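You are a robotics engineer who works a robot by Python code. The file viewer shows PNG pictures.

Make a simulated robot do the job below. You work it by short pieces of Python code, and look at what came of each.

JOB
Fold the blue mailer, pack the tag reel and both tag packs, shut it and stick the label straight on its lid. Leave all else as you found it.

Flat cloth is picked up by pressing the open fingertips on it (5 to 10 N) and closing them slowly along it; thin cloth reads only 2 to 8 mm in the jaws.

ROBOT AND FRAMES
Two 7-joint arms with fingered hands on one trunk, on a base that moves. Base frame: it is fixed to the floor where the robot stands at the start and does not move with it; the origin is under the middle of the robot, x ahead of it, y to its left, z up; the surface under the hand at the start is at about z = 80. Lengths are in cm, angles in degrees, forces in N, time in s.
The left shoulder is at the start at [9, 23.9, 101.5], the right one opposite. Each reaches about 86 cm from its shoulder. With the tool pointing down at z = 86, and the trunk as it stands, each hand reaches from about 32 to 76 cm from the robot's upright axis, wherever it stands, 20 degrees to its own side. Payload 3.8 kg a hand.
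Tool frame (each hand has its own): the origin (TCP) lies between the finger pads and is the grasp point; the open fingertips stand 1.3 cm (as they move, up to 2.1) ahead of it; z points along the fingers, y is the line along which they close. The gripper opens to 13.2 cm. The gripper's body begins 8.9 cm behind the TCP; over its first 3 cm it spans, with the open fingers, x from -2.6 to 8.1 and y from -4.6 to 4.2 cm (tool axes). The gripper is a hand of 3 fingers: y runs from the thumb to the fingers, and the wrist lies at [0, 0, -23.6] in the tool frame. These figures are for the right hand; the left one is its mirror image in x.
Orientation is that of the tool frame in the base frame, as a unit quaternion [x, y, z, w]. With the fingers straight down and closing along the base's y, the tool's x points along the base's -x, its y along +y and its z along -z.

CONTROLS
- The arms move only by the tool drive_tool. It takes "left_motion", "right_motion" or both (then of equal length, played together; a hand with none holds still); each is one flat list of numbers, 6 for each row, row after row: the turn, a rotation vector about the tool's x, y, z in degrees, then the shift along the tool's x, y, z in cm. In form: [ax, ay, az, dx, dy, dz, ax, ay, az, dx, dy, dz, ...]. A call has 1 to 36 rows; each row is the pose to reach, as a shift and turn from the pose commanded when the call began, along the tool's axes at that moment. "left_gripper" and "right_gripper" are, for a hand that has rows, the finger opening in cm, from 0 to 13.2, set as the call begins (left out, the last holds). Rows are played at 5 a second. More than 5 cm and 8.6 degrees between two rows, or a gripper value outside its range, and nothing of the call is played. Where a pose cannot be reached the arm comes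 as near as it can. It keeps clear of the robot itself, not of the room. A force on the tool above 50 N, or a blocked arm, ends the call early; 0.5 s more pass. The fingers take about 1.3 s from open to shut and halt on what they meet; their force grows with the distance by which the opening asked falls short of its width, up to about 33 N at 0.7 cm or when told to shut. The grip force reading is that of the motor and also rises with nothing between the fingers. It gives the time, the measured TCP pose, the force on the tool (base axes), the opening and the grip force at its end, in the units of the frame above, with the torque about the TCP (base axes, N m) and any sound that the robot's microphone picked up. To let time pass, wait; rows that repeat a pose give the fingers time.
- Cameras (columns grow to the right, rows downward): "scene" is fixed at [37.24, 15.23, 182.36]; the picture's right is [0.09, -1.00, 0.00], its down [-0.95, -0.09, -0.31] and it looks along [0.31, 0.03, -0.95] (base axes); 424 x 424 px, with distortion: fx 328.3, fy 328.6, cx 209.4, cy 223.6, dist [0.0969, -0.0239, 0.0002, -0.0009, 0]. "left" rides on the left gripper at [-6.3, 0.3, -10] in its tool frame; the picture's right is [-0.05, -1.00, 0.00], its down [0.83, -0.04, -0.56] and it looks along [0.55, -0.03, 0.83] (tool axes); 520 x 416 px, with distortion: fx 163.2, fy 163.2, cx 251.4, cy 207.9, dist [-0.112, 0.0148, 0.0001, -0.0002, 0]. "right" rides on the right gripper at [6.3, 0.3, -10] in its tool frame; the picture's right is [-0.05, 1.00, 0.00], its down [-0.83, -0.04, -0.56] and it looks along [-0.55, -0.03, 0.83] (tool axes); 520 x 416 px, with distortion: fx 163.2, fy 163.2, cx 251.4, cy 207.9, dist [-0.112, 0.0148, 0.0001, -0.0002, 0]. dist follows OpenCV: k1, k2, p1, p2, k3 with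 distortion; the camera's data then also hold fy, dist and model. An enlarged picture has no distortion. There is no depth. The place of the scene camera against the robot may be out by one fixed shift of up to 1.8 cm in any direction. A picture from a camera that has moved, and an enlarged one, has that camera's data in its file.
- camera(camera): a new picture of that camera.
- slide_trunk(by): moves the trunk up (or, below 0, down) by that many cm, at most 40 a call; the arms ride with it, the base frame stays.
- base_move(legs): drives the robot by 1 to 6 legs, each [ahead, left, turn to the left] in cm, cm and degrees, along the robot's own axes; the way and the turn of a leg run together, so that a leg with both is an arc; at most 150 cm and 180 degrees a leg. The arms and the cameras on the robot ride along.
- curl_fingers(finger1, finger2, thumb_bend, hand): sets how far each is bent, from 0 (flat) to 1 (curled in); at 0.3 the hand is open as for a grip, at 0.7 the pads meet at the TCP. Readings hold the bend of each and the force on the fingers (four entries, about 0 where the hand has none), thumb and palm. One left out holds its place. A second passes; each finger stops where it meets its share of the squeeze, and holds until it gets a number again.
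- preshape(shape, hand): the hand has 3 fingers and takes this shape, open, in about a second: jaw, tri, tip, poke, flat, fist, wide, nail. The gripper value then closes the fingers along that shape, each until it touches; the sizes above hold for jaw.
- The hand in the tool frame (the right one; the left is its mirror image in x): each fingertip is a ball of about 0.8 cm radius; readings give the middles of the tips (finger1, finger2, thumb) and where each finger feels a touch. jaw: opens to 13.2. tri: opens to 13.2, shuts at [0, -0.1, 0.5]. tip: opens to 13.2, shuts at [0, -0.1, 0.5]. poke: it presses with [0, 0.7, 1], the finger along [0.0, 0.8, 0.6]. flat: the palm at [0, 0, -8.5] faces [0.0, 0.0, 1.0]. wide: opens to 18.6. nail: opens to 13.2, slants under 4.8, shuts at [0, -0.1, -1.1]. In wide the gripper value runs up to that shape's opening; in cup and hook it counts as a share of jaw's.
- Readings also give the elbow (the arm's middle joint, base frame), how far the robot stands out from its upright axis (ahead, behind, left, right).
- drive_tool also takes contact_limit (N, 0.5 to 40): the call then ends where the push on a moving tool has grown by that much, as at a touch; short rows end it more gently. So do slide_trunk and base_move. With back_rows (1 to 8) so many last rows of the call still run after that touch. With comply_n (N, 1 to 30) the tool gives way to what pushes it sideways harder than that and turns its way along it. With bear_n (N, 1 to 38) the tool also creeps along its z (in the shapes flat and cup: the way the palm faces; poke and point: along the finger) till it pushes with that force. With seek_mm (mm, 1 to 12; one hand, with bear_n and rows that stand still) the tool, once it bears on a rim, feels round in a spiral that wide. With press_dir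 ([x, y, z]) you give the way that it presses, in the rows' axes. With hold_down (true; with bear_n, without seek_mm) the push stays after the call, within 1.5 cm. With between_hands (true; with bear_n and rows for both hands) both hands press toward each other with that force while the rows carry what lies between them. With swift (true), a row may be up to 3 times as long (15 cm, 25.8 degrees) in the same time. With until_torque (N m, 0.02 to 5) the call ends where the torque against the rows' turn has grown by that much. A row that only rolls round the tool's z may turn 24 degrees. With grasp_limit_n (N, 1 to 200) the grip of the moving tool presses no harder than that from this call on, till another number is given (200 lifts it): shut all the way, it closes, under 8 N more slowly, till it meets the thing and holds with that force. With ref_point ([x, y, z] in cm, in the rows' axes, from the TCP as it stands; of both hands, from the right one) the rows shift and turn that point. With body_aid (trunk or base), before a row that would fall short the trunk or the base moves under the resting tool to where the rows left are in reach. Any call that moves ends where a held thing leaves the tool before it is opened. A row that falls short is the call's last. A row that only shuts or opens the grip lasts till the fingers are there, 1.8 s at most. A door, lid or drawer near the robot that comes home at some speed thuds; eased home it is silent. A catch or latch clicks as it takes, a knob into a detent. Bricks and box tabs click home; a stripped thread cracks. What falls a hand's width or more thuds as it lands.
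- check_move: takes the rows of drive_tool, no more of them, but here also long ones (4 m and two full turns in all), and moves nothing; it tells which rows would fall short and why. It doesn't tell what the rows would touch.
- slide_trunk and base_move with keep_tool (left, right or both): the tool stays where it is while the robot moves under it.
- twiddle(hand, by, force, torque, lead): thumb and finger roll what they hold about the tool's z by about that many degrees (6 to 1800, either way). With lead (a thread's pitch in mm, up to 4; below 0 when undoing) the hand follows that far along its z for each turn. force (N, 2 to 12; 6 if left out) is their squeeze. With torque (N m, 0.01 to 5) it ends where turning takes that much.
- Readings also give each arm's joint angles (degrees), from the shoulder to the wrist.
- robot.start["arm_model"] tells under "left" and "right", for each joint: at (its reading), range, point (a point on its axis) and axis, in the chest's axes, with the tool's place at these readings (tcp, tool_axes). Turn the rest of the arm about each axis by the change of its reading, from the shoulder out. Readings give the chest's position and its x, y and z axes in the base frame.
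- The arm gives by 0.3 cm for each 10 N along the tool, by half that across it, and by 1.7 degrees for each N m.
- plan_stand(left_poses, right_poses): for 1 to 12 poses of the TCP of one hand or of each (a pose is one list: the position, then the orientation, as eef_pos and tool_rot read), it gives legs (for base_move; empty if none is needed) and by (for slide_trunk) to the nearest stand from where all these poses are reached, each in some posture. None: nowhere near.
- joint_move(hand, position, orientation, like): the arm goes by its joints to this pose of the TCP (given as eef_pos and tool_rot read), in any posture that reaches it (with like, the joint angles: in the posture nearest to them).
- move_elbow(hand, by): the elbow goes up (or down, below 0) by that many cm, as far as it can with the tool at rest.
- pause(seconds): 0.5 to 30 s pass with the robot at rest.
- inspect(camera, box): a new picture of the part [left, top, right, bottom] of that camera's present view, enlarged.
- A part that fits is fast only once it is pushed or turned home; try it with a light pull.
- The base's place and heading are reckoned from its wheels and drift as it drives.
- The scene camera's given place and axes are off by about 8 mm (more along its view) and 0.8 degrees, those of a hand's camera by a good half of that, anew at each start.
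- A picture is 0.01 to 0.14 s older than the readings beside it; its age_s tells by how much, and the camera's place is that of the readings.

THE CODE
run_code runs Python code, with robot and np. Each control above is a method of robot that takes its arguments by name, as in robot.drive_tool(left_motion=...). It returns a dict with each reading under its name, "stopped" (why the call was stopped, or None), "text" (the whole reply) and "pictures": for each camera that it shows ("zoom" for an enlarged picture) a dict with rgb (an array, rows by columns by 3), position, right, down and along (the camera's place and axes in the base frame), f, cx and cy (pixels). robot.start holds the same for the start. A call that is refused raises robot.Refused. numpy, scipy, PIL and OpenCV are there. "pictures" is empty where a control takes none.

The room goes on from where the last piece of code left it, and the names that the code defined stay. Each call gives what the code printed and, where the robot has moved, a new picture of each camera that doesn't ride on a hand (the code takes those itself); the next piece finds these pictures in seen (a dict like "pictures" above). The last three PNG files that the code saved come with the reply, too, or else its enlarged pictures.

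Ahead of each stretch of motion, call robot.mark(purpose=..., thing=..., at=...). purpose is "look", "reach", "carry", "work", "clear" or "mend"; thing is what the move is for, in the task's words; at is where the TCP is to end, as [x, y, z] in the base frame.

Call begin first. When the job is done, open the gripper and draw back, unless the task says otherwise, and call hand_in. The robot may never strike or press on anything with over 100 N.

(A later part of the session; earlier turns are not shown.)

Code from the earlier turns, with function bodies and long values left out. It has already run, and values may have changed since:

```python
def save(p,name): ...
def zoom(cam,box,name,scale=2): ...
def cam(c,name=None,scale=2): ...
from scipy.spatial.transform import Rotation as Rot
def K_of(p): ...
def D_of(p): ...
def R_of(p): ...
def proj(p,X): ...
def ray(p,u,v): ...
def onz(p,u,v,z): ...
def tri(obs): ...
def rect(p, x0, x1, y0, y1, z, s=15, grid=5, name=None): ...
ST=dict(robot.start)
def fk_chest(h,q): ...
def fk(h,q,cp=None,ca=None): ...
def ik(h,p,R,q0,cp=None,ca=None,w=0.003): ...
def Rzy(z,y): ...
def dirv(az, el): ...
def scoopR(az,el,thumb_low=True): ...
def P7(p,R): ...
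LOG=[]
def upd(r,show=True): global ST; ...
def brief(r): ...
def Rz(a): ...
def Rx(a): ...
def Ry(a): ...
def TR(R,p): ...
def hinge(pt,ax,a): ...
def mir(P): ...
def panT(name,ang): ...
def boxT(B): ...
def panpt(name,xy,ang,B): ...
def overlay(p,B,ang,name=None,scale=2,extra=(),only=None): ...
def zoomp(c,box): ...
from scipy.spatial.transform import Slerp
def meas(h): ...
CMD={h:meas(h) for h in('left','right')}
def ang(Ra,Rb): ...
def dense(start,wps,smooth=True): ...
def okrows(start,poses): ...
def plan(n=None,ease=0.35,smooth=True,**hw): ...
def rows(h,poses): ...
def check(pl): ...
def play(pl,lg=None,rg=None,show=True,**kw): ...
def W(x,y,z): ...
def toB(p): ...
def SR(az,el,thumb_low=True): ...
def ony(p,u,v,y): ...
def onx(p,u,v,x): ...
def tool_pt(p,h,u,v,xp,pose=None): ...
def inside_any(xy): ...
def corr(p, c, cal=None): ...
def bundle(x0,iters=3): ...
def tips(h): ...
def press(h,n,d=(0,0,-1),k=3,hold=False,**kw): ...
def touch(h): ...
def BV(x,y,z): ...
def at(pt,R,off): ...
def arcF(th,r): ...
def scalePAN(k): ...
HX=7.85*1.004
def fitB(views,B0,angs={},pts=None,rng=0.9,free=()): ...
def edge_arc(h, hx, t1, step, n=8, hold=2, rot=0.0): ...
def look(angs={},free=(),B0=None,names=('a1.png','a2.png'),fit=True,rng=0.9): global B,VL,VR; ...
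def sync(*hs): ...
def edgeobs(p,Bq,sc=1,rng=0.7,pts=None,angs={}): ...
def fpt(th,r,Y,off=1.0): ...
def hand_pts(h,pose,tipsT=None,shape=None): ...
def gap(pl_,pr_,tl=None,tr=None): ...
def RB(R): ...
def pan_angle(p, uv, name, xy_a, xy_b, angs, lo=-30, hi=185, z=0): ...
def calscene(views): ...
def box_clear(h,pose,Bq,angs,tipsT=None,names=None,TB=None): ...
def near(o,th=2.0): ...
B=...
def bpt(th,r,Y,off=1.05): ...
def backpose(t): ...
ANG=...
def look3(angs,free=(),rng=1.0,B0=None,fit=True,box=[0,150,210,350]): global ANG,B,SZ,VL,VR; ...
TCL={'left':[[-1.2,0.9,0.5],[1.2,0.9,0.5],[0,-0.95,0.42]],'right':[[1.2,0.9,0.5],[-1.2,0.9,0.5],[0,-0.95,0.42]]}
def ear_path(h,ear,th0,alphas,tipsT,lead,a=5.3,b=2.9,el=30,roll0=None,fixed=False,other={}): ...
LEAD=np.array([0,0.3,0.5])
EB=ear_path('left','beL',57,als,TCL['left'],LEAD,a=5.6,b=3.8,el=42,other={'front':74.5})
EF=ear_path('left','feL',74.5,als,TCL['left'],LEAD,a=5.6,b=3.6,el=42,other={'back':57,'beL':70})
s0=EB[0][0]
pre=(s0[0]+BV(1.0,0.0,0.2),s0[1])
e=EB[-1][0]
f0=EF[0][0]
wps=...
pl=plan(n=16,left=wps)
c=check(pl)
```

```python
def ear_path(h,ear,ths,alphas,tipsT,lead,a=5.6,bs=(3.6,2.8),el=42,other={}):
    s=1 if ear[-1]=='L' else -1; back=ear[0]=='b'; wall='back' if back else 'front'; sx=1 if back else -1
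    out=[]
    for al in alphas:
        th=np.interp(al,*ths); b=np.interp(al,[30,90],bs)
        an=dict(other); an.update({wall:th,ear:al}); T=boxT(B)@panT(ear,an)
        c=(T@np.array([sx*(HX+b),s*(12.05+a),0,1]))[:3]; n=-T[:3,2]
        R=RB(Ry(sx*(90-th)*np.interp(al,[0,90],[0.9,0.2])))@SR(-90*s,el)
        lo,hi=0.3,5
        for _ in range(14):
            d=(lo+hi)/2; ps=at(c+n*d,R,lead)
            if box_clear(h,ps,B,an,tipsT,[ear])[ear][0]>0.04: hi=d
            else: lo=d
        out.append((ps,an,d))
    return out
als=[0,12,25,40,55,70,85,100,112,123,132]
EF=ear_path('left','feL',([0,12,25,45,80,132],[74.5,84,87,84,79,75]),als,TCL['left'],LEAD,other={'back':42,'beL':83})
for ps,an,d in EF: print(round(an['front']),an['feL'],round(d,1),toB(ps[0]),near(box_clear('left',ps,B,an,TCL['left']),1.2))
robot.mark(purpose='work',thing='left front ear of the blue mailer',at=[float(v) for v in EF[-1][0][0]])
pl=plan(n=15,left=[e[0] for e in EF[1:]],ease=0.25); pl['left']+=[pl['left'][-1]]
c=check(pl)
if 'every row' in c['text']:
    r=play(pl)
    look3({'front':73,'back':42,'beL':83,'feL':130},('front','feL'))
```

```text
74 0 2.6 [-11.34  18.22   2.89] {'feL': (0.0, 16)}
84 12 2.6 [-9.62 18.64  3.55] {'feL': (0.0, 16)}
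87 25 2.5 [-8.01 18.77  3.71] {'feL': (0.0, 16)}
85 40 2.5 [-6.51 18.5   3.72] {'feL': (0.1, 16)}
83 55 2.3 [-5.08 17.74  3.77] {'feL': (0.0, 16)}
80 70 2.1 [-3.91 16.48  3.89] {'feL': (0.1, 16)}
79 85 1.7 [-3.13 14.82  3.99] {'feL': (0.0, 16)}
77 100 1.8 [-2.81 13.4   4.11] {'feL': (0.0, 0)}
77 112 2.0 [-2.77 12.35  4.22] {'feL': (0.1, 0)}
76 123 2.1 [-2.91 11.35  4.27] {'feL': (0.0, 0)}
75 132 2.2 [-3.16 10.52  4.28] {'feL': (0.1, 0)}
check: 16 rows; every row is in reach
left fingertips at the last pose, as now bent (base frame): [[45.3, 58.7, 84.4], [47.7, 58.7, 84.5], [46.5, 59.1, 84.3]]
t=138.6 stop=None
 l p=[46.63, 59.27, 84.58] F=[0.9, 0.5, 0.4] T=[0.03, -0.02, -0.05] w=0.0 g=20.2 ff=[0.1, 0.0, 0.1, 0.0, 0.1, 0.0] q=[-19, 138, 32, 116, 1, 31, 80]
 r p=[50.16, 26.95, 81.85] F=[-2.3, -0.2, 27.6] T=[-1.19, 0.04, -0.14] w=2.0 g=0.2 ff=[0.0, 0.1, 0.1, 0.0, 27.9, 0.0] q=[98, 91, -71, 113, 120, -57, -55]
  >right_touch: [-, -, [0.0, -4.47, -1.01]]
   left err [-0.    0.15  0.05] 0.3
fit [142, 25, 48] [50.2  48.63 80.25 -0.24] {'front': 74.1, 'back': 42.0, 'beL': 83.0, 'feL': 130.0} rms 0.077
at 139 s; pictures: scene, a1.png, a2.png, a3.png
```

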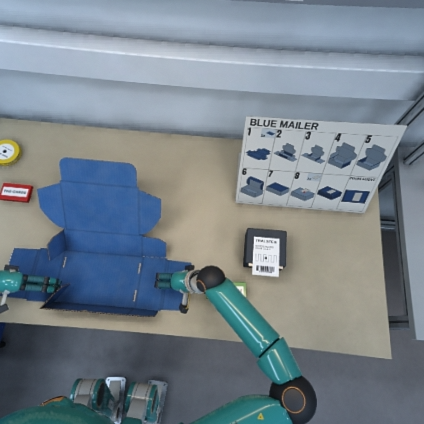

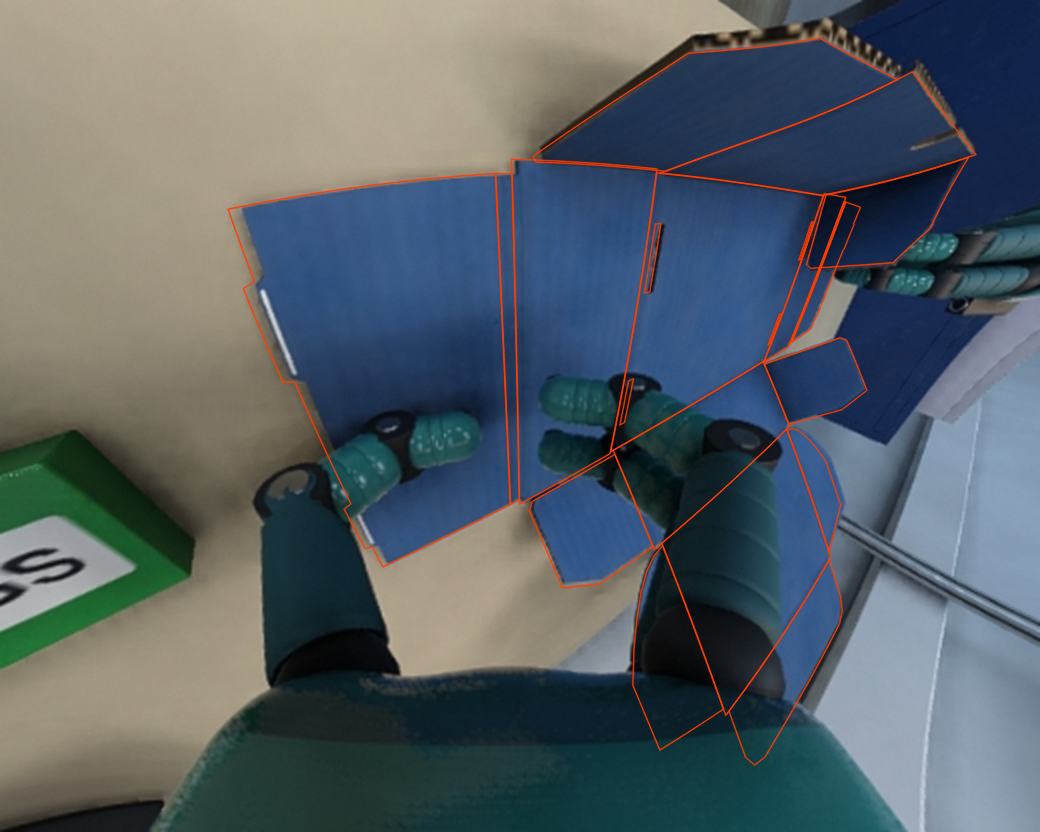

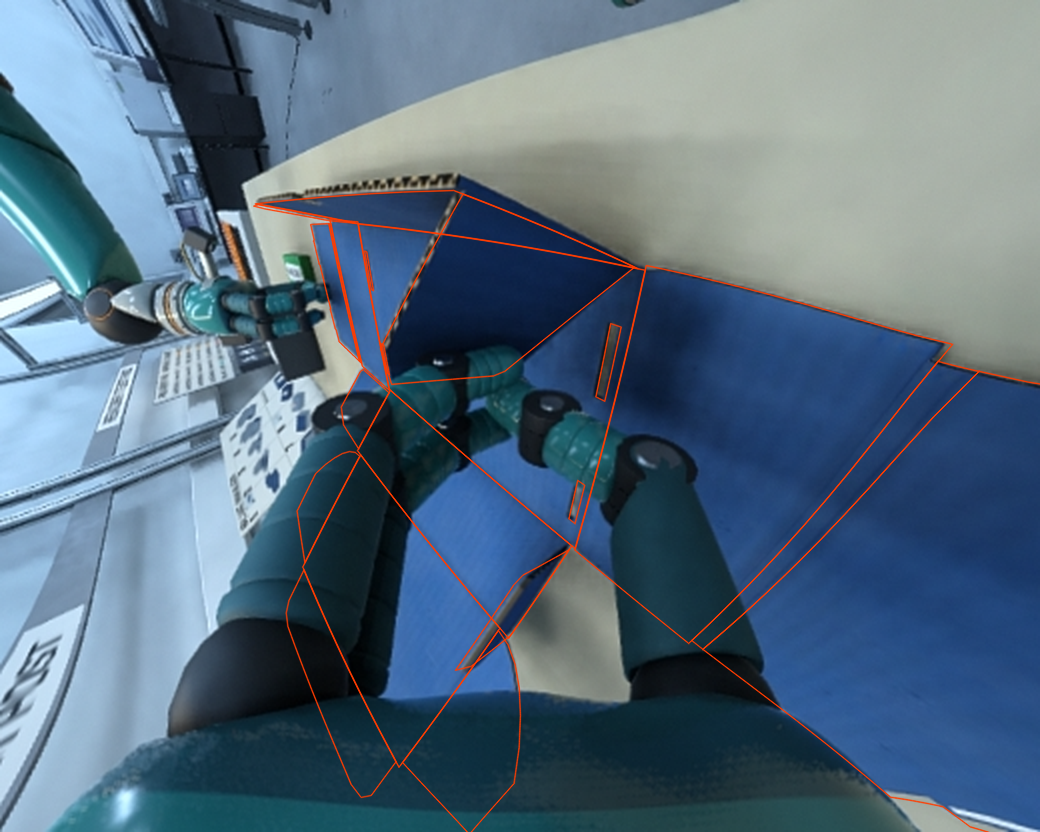

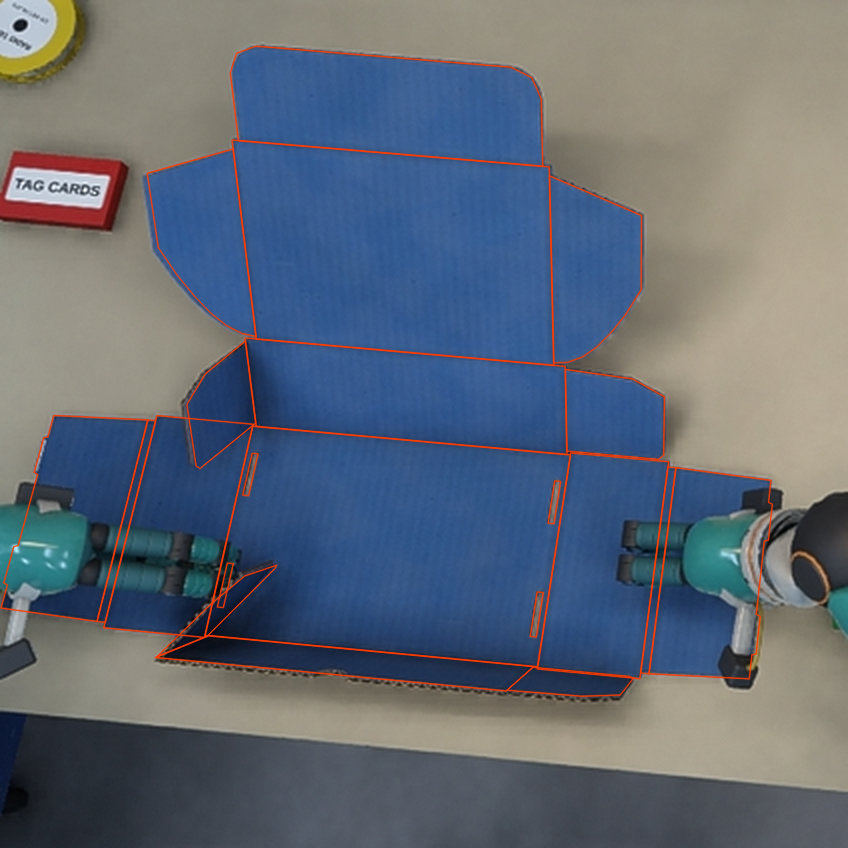

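```python
print(ST['left_elbow'])
ANG={'front':74.2,'back':42,'beL':83,'feL':76}
JP=np.array([0,-0.05,0.45])
RpL=RB(Ry(-12))@RB(Rx(-10))@SR(0,90,False)   # thumb on the far side, leaning a little to the robot and to the left
print(RpL[:,2],RpL[:,1])
pw=panpt('front',(-HX-4.3,0,-0.05),ANG,B)
tgt=at(pw,RpL,JP)
t4=[[-1.2,2.7,0.5],[1.2,2.7,0.5],[0,-2.8,0.42]]
sl=Slerp([0,1],Rot.from_matrix([CMD['left'][1],RpL]))
wps=[EF[8][0],(EF[6][0][0]+[0,0.6,0.6],EF[6][0][1]),(W(-3.6,16.3,8.5),sl(0.15).as_matrix()),(W(-6,11.5,11.8),sl(0.5).as_matrix()),(W(-9.8,2.0,11),sl(0.95).as_matrix()),(tgt[0]+RpL@np.array([0,0,-3.0]),RpL),tgt]
pl=plan(left=wps)
for i,p in enumerate(pl['left']): print(toB(p[0]),near(box_clear('left',p,B,ANG,t4 if i>3 else TCL['left']),1.2))
c=check(pl)
```

```text
[27.37, 92.14, 117.79]
[ 0.2  -0.17 -0.96] [-0.98  0.   -0.21]
[-3.32 13.38  4.26] {'feL': (-0.8, 24)}
[-3.63 15.59  4.86] {'feL': (-0.4, 16)}
[-3.61 16.1   6.6 ] {'feL': (0.0, 12)}
[-3.6  16.3   8.44] {'feL': (0.8, 12)}
[-3.76 16.    9.47] {}
[-4.22 15.12 10.44] {}
[-4.87 13.82 11.23] {}
[-5.59 12.37 11.71] {}
[-6.24 10.99 11.8 ] {}
[-7.01  9.49 11.77] {}
[-7.84  7.85 11.7 ] {}
[-8.63  6.18 11.59] {}
[-9.26  4.56 11.42] {}
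[-9.66  3.05 11.2 ] {}
[-9.82  1.7  10.69] {}
[-9.85  0.55  7.25] {}
[-9.24  0.08  4.55] {}
check: 17 rows; left hand would fall short: row 14, 15, 16, 17 (row 14: joint 2 at its end (1 is at the shoulder); short by 1.2 cm and 5.0 degrees; another posture of the arm reaches the last pose; with body_aid the robot looks for a place from which the rows are in reach)
left fingertips at the last pose, as now bent (base frame): [[40.8, 49.9, 84.2], [40.7, 47.5, 84.6], [41.1, 48.7, 84.7]]
at 141 s; pictures: scene
```

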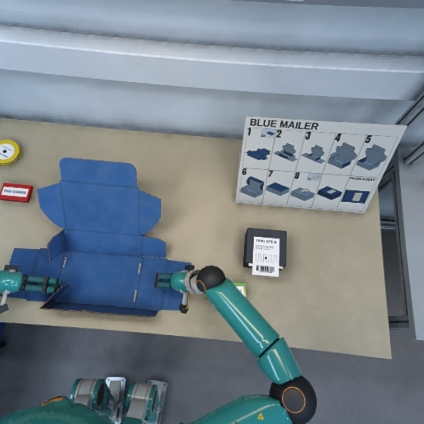

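```python
print([(l['t'],l['left_elbow']) for l in LOG[-6:]])
def track(h,poses,q0):
    q=np.array(q0,float); Q=[]
    for p,R in poses:
        q,e=ik(h,p,R,q,w=0.02); Q.append((q.copy(),e))
    return Q
mid=(W(-3.6,16.2,10.3),sl(0.2).as_matrix())
Q=track('left',pl['left'][:5]+[mid],ST['left_joint angles']); qa=Q[-1][0]; print(qa)
above=(tgt[0]+RpL@np.array([0,0,-7.0]),RpL)
for like in([110,45,-60,115,-85,95,100],[90,70,-50,120,-60,80,100],[60,100,-30,120,-40,80,100]):
    qb,e=ik('left',*above,np.array(like,float)); print(qb,e)
    for u in np.linspace(0,1,7):
        p,R,pts=fk('left',qa+(qb-qa)*u); print('   ',toB(p),'elbow',pts[3])
```

```text
[(120.5, [39.27, 86.99, 98.45]), (124.8, [34.66, 92.53, 96.11]), (125.6, [35.59, 91.23, 95.36]), (130.6, [35.59, 91.23, 95.36]), (134.5, [11.02, 103.71, 101.77]), (138.6, [27.37, 92.14, 117.79])]
[ -1.57 133.4   24.92 110.86 -14.74  49.74  79.89]
[116.75  52.21 -52.72 132.34 -86.07  97.35 105.55] 0.0005702059009072421
    [-3.6 16.2 10.3] elbow [ 23.06  94.02 119.72]
    [-5.77 20.93 11.97] elbow [ 18.35  98.92 115.78]
    [-7.83 21.29 11.02] elbow [ 17.85 101.7  109.2 ]
    [-9.08 17.89  9.43] elbow [ 21.9  101.47 102.92]
    [-9.83 12.37  8.67] elbow [29.07 97.84 99.64]
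    [-10.37   6.5    9.24] elbow [ 36.65  91.08 100.91]
    [-10.67   1.29  11.29] elbow [ 41.65  82.13 106.54]
[118.82  53.53 -55.2  132.42 -85.36  94.98 105.38] 0.0011652875693333902
    [-3.6 16.2 10.3] elbow [ 23.06  94.02 119.72]
    [-5.62 20.92 12.01] elbow [ 18.34  98.86 115.89]
    [-7.58 21.22 11.13] elbow [ 17.85 101.65 109.44]
    [-8.81 17.7   9.63] elbow [ 21.9  101.46 103.32]
    [-9.65 12.1   8.92] elbow [ 29.05  97.9  100.26]
    [-10.34   6.27   9.42] elbow [ 36.54  91.27 101.78]
    [-10.67   1.29  11.29] elbow [ 41.37  82.49 107.65]
[114.59  50.69 -50.13 132.25 -86.85  99.94 105.7 ] 0.002442975026441686
    [-3.6 16.2 10.3] elbow [ 23.06  94.02 119.72]
    [-5.93 20.93 11.93] elbow [ 18.36  98.98 115.65]
    [-8.1  21.37 10.9 ] elbow [ 17.86 101.77 108.93]
    [-9.37 18.09  9.22] elbow [ 21.91 101.49 102.46]
    [-10.02  12.66   8.41] elbow [29.09 97.75 98.95]
    [-10.41   6.74   9.04] elbow [36.76 90.85 99.96]
    [-10.67   1.3   11.29] elbow [ 41.93  81.7  105.34]
at 141 s; pictures: none, as the robot has not moved
```

```python
import inspect as _i
z=zoom('scene',[20,140,300,420],'s.png'); cl=cam('left','l.png'); cr=cam('right','r.png')
print({k:v for k,v in ST.items() if k not in('text','pictures')})
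```

```text
{'stopped': None, 't': 138.6, 'left_eef_pos': [46.63, 59.27, 84.58], 'left_tool_rot': [0.914, -0.009, 0.023, 0.406], 'left_force': [0.9, 0.5, 0.4], 'left_wrist_torque': [0.03, -0.02, -0.05], 'left_width': 0.0, 'left_finger_force': 20.2, 'left_shape': 'jaw', 'left_bend': [0.73, 0.73, 0.71], 'left_finger forces': [0.1, 0.0, 0.1, 0.0, 0.1, 0.0], 'left_fingertips': [[-1.2, 0.19, 0.36], [1.27, 0.16, 0.48], [0.0, -0.21, 0.2]], 'left_joint angles': [-19.3, 137.9, 32.4, 115.7, 0.7, 31.3, 80.4], 'left_elbow': [27.37, 92.14, 117.79], 'right_eef_pos': [50.16, 26.95, 81.85], 'right_tool_rot': [-0.002, 0.958, 0.286, 0.016], 'right_force': [-2.3, -0.2, 27.6], 'right_wrist_torque': [-1.19, 0.04, -0.14], 'right_width': 2.0, 'right_finger_force': 0.2, 'right_shape': 'nail', 'right_bend': [0.69, 0.69, 0.53], 'right_finger forces': [0.0, 0.1, 0.1, 0.0, 27.9, 0.0], 'right_fingertips': [[1.15, 1.87, -1.08], [-1.17, 1.92, -1.04], [-0.07, -1.85, -1.26]], 'right_joint angles': [98.0, 91.4, -70.9, 112.7, 120.4, -56.7, -55.1], 'right_elbow': [26.66, -4.59, 106.48], 'trunk travel left (down, up)': [-32.6, 15.5], 'robot x, y, heading': [1.99, 47.22, -0.2], 'stands out': [53.0, 28.4, 53.2, 59.1], 'chest position': [6.77, 47.2, 102.57], 'chest axes': [[0.8594, -0.0043, -0.5112], [0.0045, 1.0, -0.0007], [0.5112, -0.0017, 0.8595]], 'arm_model': {'left': {'at': [66.19, 143.04, -26.72, 110.13, -43.75, 90.64, -78.93], 'range': [[-66.0, 170.0], [-23.0, 147.0], [-147.0, 147.0], [2.0, 144.0], [-164.0, 164.0], [-115.0, 115.0], [-172.0, 172.0]], 'point': [[2.0, 17.39, 0.0], [3.87, 23.93, 1.16], [-1.32, 30.75, 5.66], [-11.36, 46.8, 18.29], [-4.18, 46.98, 25.21], [12.74, 43.09, 35.61], [15.57, 43.09, 30.89]], 'axis': [[0.0, -0.9553, -0.2955], [0.4037, -0.2704, 0.874], [0.5358, -0.7045, -0.4654], [0.481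, 0.7077, -0.5176], [-0.836, 0.1923, -0.514], [0.1647, 0.9813, 0.0991], [-0.5141, -0.0003, 0.8577]], 'slides': [False, False, False, False, False, False, False], 'tcp': [24.89, 43.1, 15.34], 'tool_axes': [[-0.8577, 0.0003, -0.5141], [0.0, 1.0, 0.0004], [0.5141, 0.0003, -0.8577]]}, 'right': {'at': [125.85, 33.33, -50.86, 93.48, 100.01, -115.17, 1.71], 'range': [[-66.0, 170.0], [-23.0, 147.0], [-147.0, 147.0], [2.0, 144.0], [-164.0, 164.0], [-115.0, 115.0], [-172.0, 172.0]], 'point': [[2.0, -17.39, 0.0], [3.65, -23.34, 3.09], [11.18, -24.3, 9.08], [28.18, -23.87, 24.22], [28.14, -15.39, 29.46], [23.25, 2.92, 36.56], [26.08, 2.92, 31.84]], 'axis': [[0.0, -0.9553, 0.2955], [0.5856, -0.2395, -0.7744], [0.7786, -0.0993, 0.6196], [-0.5965, -0.4238, 0.6816], [-0.2418, 0.9047, 0.3509], [0.8574, 0.0299, 0.5138], [0.514, 0.0, -0.8578]], 'slides': [False, False, False, False, False, False, False], 'tcp': [35.4, 2.92, 16.28], 'tool_axes': [[-0.8578, 0.0, -0.514], [0.0, 1.0, 0.0], [0.514, 0.0, -0.8578]]}}, "left joints allow a turn about the tool's z of": [280.0, -110.0], "right joints allow a turn about the tool's z of": [240.0, -120.0], 'left_mean force': [-0.21, 0.66, 0.34], 'left_still pressing with': 26, 'left_touch': [None, None, [-0.54, -3.74, 0.56]], 'right_mean force': [-2.6, -1.18, 27.04], 'right_touch': [None, None, [0.0, -4.47, -1.01]], 'stopped in row 2 (right hand)': 'the held thing left the tool; the commanded pose is now the measured one', 'right_still pressing with': 28}
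at 145 s; pictures: s.png, l.png, r.png
```

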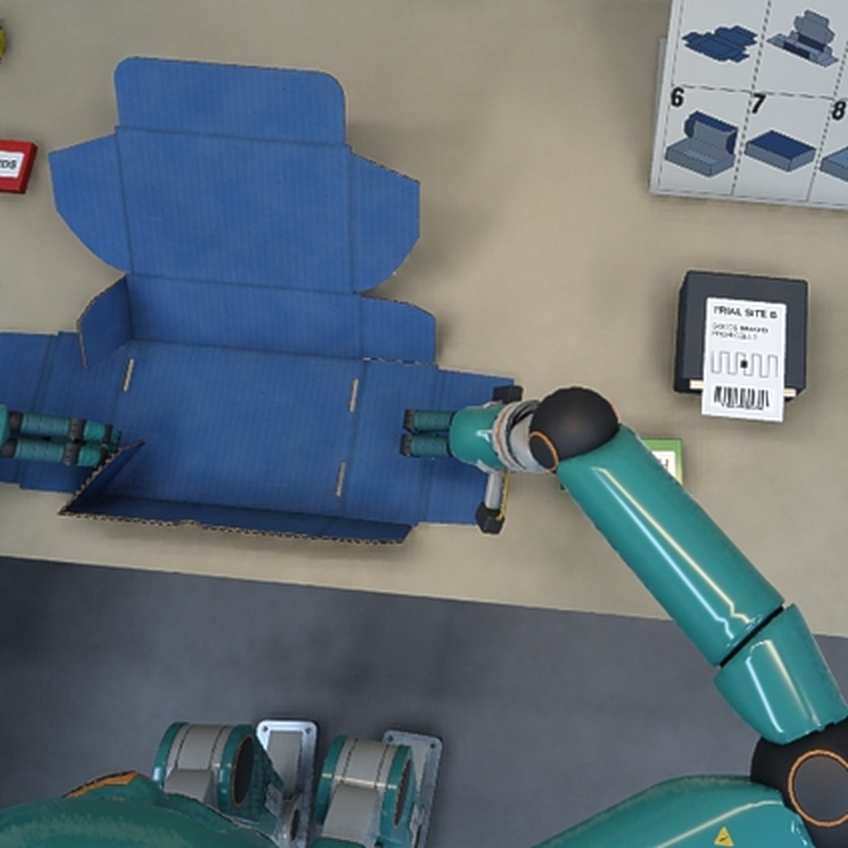

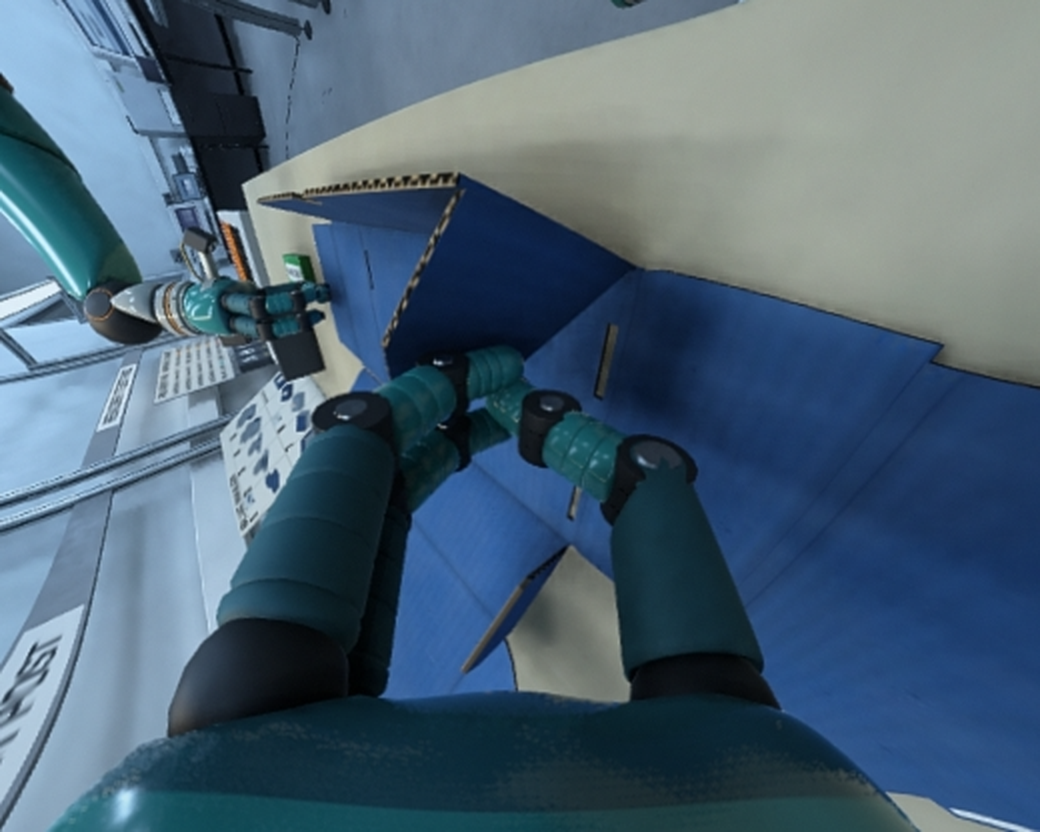

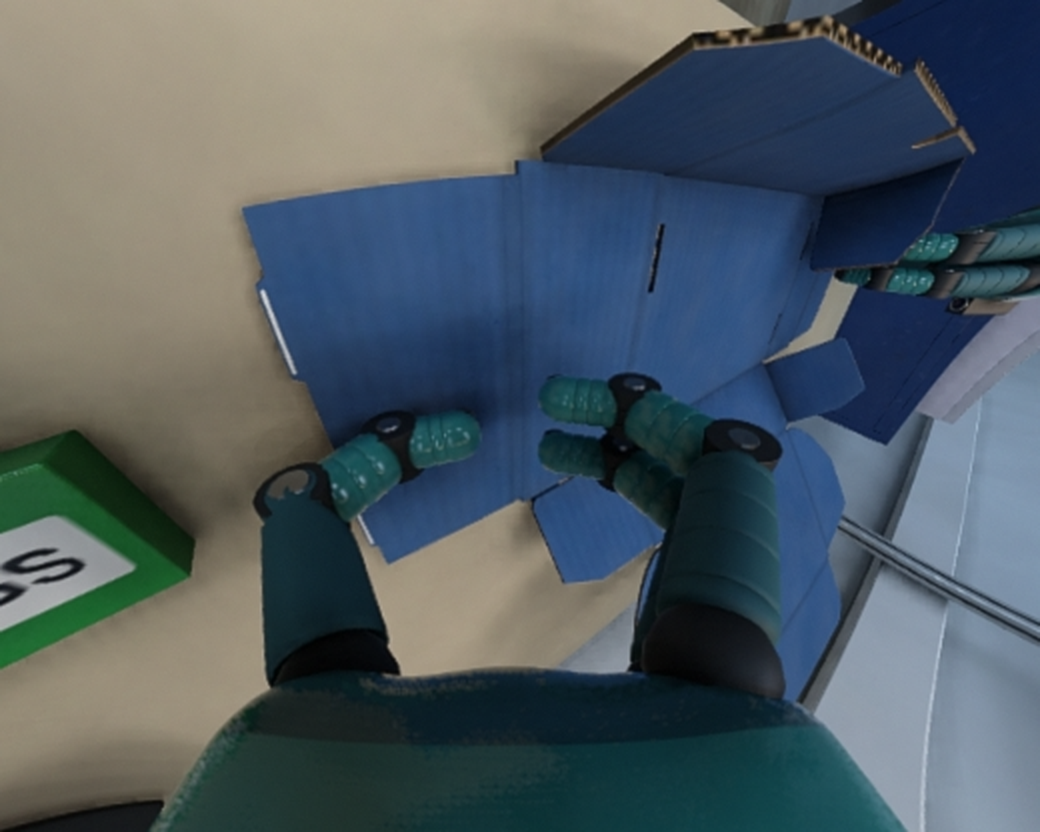

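```python
np.set_printoptions(precision=2,suppress=True)
def show(ps): 
    p,R=ps; print('p',toB(p),'x',R[:,0],'y',R[:,1],'z',R[:,2])
show(CMD['left'])
for e in EF: show(e[0]); print('   ',e[1],round(e[2],2))
print('mid');show(mid);show(above);show(tgt)
print(len(pl['left']))
for p in pl['left']: show(p)
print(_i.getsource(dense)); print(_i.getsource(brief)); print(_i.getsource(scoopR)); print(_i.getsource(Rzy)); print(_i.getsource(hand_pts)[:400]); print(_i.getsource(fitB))
```

```text
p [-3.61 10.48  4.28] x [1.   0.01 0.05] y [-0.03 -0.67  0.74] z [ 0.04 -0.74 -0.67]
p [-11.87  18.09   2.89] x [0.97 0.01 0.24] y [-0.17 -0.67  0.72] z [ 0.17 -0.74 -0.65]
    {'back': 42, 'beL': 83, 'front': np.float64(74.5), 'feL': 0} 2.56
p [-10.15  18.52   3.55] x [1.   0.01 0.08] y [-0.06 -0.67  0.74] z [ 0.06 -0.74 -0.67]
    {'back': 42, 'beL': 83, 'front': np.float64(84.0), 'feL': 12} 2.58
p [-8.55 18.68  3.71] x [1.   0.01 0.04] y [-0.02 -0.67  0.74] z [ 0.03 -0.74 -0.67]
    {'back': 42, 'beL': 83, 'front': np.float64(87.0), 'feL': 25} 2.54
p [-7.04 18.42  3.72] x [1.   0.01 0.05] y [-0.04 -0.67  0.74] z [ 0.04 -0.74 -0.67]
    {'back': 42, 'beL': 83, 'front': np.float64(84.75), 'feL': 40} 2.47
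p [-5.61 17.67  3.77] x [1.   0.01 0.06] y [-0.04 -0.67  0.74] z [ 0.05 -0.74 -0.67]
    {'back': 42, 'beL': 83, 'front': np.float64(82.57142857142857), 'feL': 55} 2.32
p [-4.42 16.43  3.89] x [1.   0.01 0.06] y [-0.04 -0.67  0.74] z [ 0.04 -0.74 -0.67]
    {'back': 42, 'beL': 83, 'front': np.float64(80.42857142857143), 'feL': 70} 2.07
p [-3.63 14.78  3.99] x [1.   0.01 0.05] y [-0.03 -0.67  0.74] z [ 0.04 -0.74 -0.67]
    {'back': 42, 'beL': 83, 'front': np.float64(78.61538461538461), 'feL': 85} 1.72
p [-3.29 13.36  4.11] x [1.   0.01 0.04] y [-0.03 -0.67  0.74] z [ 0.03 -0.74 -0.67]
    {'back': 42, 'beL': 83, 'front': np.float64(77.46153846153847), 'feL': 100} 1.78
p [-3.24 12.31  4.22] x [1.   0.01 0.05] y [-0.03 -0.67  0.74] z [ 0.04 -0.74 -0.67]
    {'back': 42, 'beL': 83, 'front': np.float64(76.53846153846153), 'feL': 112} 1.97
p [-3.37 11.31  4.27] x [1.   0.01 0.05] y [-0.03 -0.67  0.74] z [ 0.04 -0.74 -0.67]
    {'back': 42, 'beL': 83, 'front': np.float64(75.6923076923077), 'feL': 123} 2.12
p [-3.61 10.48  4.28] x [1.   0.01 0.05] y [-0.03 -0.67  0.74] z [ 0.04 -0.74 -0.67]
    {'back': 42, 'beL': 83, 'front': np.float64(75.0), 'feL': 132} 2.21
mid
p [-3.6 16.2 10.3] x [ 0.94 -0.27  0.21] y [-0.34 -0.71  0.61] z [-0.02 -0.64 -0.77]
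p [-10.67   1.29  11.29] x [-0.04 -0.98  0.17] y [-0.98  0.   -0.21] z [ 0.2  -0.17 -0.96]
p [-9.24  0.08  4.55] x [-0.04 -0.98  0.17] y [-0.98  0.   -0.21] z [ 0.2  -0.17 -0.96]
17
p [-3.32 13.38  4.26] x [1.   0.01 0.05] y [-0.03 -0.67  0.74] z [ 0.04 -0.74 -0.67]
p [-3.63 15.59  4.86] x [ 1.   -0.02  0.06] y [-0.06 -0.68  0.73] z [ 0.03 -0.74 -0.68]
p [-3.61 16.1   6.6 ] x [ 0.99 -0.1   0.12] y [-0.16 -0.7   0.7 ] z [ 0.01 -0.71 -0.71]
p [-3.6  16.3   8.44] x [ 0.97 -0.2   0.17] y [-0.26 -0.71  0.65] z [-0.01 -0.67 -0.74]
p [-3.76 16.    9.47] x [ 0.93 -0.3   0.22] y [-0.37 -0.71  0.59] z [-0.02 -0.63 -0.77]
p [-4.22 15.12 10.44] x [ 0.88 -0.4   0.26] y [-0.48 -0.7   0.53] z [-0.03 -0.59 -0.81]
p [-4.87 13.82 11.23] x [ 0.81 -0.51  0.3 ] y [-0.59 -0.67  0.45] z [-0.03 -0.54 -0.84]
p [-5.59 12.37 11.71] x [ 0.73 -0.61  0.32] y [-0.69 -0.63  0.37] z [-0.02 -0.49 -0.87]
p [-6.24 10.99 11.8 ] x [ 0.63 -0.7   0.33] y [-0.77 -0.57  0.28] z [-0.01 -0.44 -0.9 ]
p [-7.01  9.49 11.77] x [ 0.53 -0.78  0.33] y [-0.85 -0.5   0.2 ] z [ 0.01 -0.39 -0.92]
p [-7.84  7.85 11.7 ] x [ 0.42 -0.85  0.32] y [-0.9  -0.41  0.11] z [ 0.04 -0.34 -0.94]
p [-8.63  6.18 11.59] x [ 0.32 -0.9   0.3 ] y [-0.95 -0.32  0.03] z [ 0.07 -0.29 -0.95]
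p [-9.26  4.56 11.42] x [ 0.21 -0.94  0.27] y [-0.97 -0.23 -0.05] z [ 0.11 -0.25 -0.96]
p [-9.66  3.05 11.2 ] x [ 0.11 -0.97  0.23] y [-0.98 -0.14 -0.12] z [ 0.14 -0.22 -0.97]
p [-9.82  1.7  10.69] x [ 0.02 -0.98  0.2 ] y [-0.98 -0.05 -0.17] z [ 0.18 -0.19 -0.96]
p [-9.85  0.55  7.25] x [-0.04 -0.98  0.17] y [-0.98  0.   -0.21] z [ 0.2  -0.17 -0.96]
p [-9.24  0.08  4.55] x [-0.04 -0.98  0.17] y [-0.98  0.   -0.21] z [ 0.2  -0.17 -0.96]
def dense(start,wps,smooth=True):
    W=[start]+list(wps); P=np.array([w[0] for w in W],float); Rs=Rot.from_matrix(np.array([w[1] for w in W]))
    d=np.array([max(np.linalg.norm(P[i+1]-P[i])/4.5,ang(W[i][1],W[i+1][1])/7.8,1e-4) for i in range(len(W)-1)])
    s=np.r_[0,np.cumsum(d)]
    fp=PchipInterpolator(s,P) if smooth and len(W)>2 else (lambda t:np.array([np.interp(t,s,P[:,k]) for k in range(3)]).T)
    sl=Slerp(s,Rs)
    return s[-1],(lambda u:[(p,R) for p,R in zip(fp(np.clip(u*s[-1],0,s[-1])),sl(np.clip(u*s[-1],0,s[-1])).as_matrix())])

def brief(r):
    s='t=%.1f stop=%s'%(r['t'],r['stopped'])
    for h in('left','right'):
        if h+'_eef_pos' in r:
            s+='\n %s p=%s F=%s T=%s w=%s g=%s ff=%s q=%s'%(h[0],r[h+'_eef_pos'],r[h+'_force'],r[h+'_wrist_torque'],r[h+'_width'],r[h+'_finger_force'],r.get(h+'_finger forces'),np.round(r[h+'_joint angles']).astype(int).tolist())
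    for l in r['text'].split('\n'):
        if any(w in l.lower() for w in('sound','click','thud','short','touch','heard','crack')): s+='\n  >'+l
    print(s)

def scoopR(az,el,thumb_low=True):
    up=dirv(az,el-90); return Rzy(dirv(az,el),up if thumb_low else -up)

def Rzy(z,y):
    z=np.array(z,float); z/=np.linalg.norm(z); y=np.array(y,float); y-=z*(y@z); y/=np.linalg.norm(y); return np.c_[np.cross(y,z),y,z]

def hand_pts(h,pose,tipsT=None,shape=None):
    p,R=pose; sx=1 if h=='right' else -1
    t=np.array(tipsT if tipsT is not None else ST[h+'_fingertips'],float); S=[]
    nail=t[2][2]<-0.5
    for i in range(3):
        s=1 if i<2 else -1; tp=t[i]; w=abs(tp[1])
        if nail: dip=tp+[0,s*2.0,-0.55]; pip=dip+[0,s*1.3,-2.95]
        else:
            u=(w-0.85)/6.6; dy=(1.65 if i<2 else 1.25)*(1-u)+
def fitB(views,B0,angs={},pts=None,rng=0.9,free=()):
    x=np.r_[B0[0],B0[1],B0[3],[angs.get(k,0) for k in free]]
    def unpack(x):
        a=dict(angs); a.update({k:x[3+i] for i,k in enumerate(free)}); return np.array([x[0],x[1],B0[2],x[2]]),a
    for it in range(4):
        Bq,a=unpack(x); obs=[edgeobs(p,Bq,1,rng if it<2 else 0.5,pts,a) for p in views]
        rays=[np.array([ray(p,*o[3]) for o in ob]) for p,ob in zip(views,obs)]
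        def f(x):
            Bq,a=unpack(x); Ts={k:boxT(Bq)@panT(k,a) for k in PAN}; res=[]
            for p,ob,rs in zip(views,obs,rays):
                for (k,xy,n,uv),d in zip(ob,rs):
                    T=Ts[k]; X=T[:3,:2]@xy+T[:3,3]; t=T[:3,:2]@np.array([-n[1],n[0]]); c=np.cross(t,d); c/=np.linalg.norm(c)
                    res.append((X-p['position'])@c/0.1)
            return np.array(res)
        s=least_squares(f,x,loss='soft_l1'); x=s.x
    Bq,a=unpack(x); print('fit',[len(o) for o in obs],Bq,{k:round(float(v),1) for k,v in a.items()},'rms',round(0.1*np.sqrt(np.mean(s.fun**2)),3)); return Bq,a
at 145 s; pictures: none, as the robot has not moved
```

```python
mid2=(W(-3.8,15.8,12.6),sl(0.25).as_matrix())
above2=(tgt[0]-tgt[1][:,2]*8.0,tgt[1])
pl=plan(left=[EF[8][0],(EF[6][0][0]+BV(0,0.6,0.6),EF[6][0][1]),(W(-3.6,16.2,8.5),sl(0.12).as_matrix()),mid2])
check(pl)
Q=track('left',pl['left'],ST['left_joint angles']); qa=Q[-1][0]
qb,e=ik('left',above2[0],above2[1],np.array([117,52,-53,132,-86,97,105.]))
print(qa,qb,e)
an=dict(ANG)
for u in np.linspace(0,1,11):
    p,R,pts=fk('left',qa+(qb-qa)*u); print(round(u,1),toB(p),'elbow',pts[3],near(box_clear('left',(p,R),B,an,TCL['left']),3),gap((p,R),CMD['right'])[0])
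```

```text
check: 5 rows; every row is in reach
left fingertips at the last pose, as now bent (base frame): [[45.2, 64.5, 92.4], [47.3, 63.7, 93.0], [46.4, 64.5, 92.6]]
[  2.16 134.46  25.61 110.23 -16.38  53.09  80.25] [117.99  52.69 -52.   132.13 -84.28  97.67 105.61] 5.759150255777801e-05
0.0 [-3.8 15.8 12.6] elbow [ 22.59  93.52 120.69] {} 33.0
0.1 [-4.91 19.38 13.82] elbow [ 19.47  96.78 118.61] {} 36.9
0.2 [-6.2  21.38 13.87] elbow [ 17.69  99.41 115.28] {} 39.0
0.3 [-7.32 21.76 13.12] elbow [ 17.53 101.17 111.25] {} 39.4
0.4 [-8.15 20.62 12.02] elbow [ 19.05 101.88 107.16] {} 38.3
0.5 [-8.72 18.26 10.99] elbow [ 22.05 101.39 103.65] {} 35.9
0.6 [-9.17 15.07 10.3 ] elbow [ 26.14  99.65 101.25] {'feL': (2.4, 24)} 32.7
0.7 [-9.61 11.5  10.08] elbow [ 30.76  96.7  100.35] {'front': (1.5, 24), 'feL': (1.3, 24)} 29.3
0.8 [-10.06   7.9   10.33] elbow [ 35.29  92.67 101.13] {'front': (1.7, 24)} 25.9
0.9 [-10.5    4.52  11.05] elbow [ 39.06  87.75 103.52] {'front': (2.5, 0)} 23.0
1.0 [-10.88   1.47  12.25] elbow [ 41.53  82.22 107.27] {} 20.6
at 147 s; pictures: scene
```

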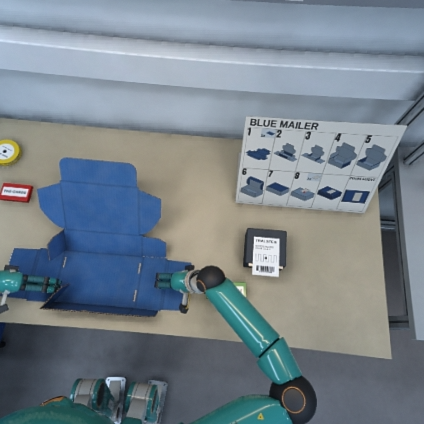

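```python
above2=(tgt[0]-tgt[1][:,2]*9.0,tgt[1])
robot.mark(purpose='clear',thing='left front ear of the blue mailer',at=[float(v) for v in mid2[0]])
r=play(pl)
robot.mark(purpose='reach',thing='front wall of the blue mailer',at=[float(v) for v in tgt[0]])
r=upd(robot.joint_move(hand='left',position=[float(v) for v in above2[0]],orientation=[float(v) for v in Rot.from_matrix(above2[1]).as_quat()],like=[118,52.7,-52,132,-84,97.7,105.6]))
sync('left'); print(ST['left_elbow']); show(CMD['left'])
look3(ANG,free=('front','back','beL','feL'),rng=1.2)
```

```text
t=148.2 stop=None
 l p=[46.42, 64.29, 92.95] F=[0.0, 0.8, -0.3] T=[0.02, 0.0, -0.01] w=0.0 g=20.4 ff=[0.0, 0.1, 0.0, 0.0, 0.1, 0.0] q=[3, 135, 24, 111, -15, 52, 80]
 r p=[50.16, 26.96, 81.84] F=[-1.9, -0.3, 29.0] T=[-1.22, 0.04, -0.13] w=2.0 g=0.0 ff=[0.0, 0.1, 0.0, 0.1, 28.4, 0.1] q=[98, 91, -71, 113, 120, -57, -55]
  >right_touch: [-, -, [0.02, -4.44, -1.12]]
   left err [-0.04 -0.16  0.1 ] 0.3
t=152.9 stop=None
 l p=[39.05, 50.31, 93.41] F=[0.2, -0.2, 0.4] T=[-0.05, -0.02, -0.02] w=0.0 g=20.5 ff=[0.0, 0.0, 0.0, 0.0, 0.1, 0.1] q=[119, 53, -51, 132, -83, 98, 106]
 r p=[50.17, 26.97, 81.84] F=[-2.5, 0.3, 28.2] T=[-1.16, 0.07, -0.09] w=2.0 g=0.0 ff=[0.0, 0.0, 0.0, 0.0, 28.2, 0.0] q=[98, 91, -71, 113, 120, -57, -55]
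  >right_touch: [-, -, [-0.02, -4.41, -1.12]]
[41.61, 81.99, 107.55]
p [-11.15   1.63  13.16] x [-0.04 -0.98  0.17] y [-0.98 -0.   -0.21] z [ 0.2  -0.18 -0.96]
fit [151, 25, 53] [50.18 48.64 80.25 -0.19] {'front': 73.1, 'back': 41.8, 'beL': 81.5, 'feL': 73.5} rms 0.08
at 153 s; pictures: scene, a1.png, a2.png, a3.png
```

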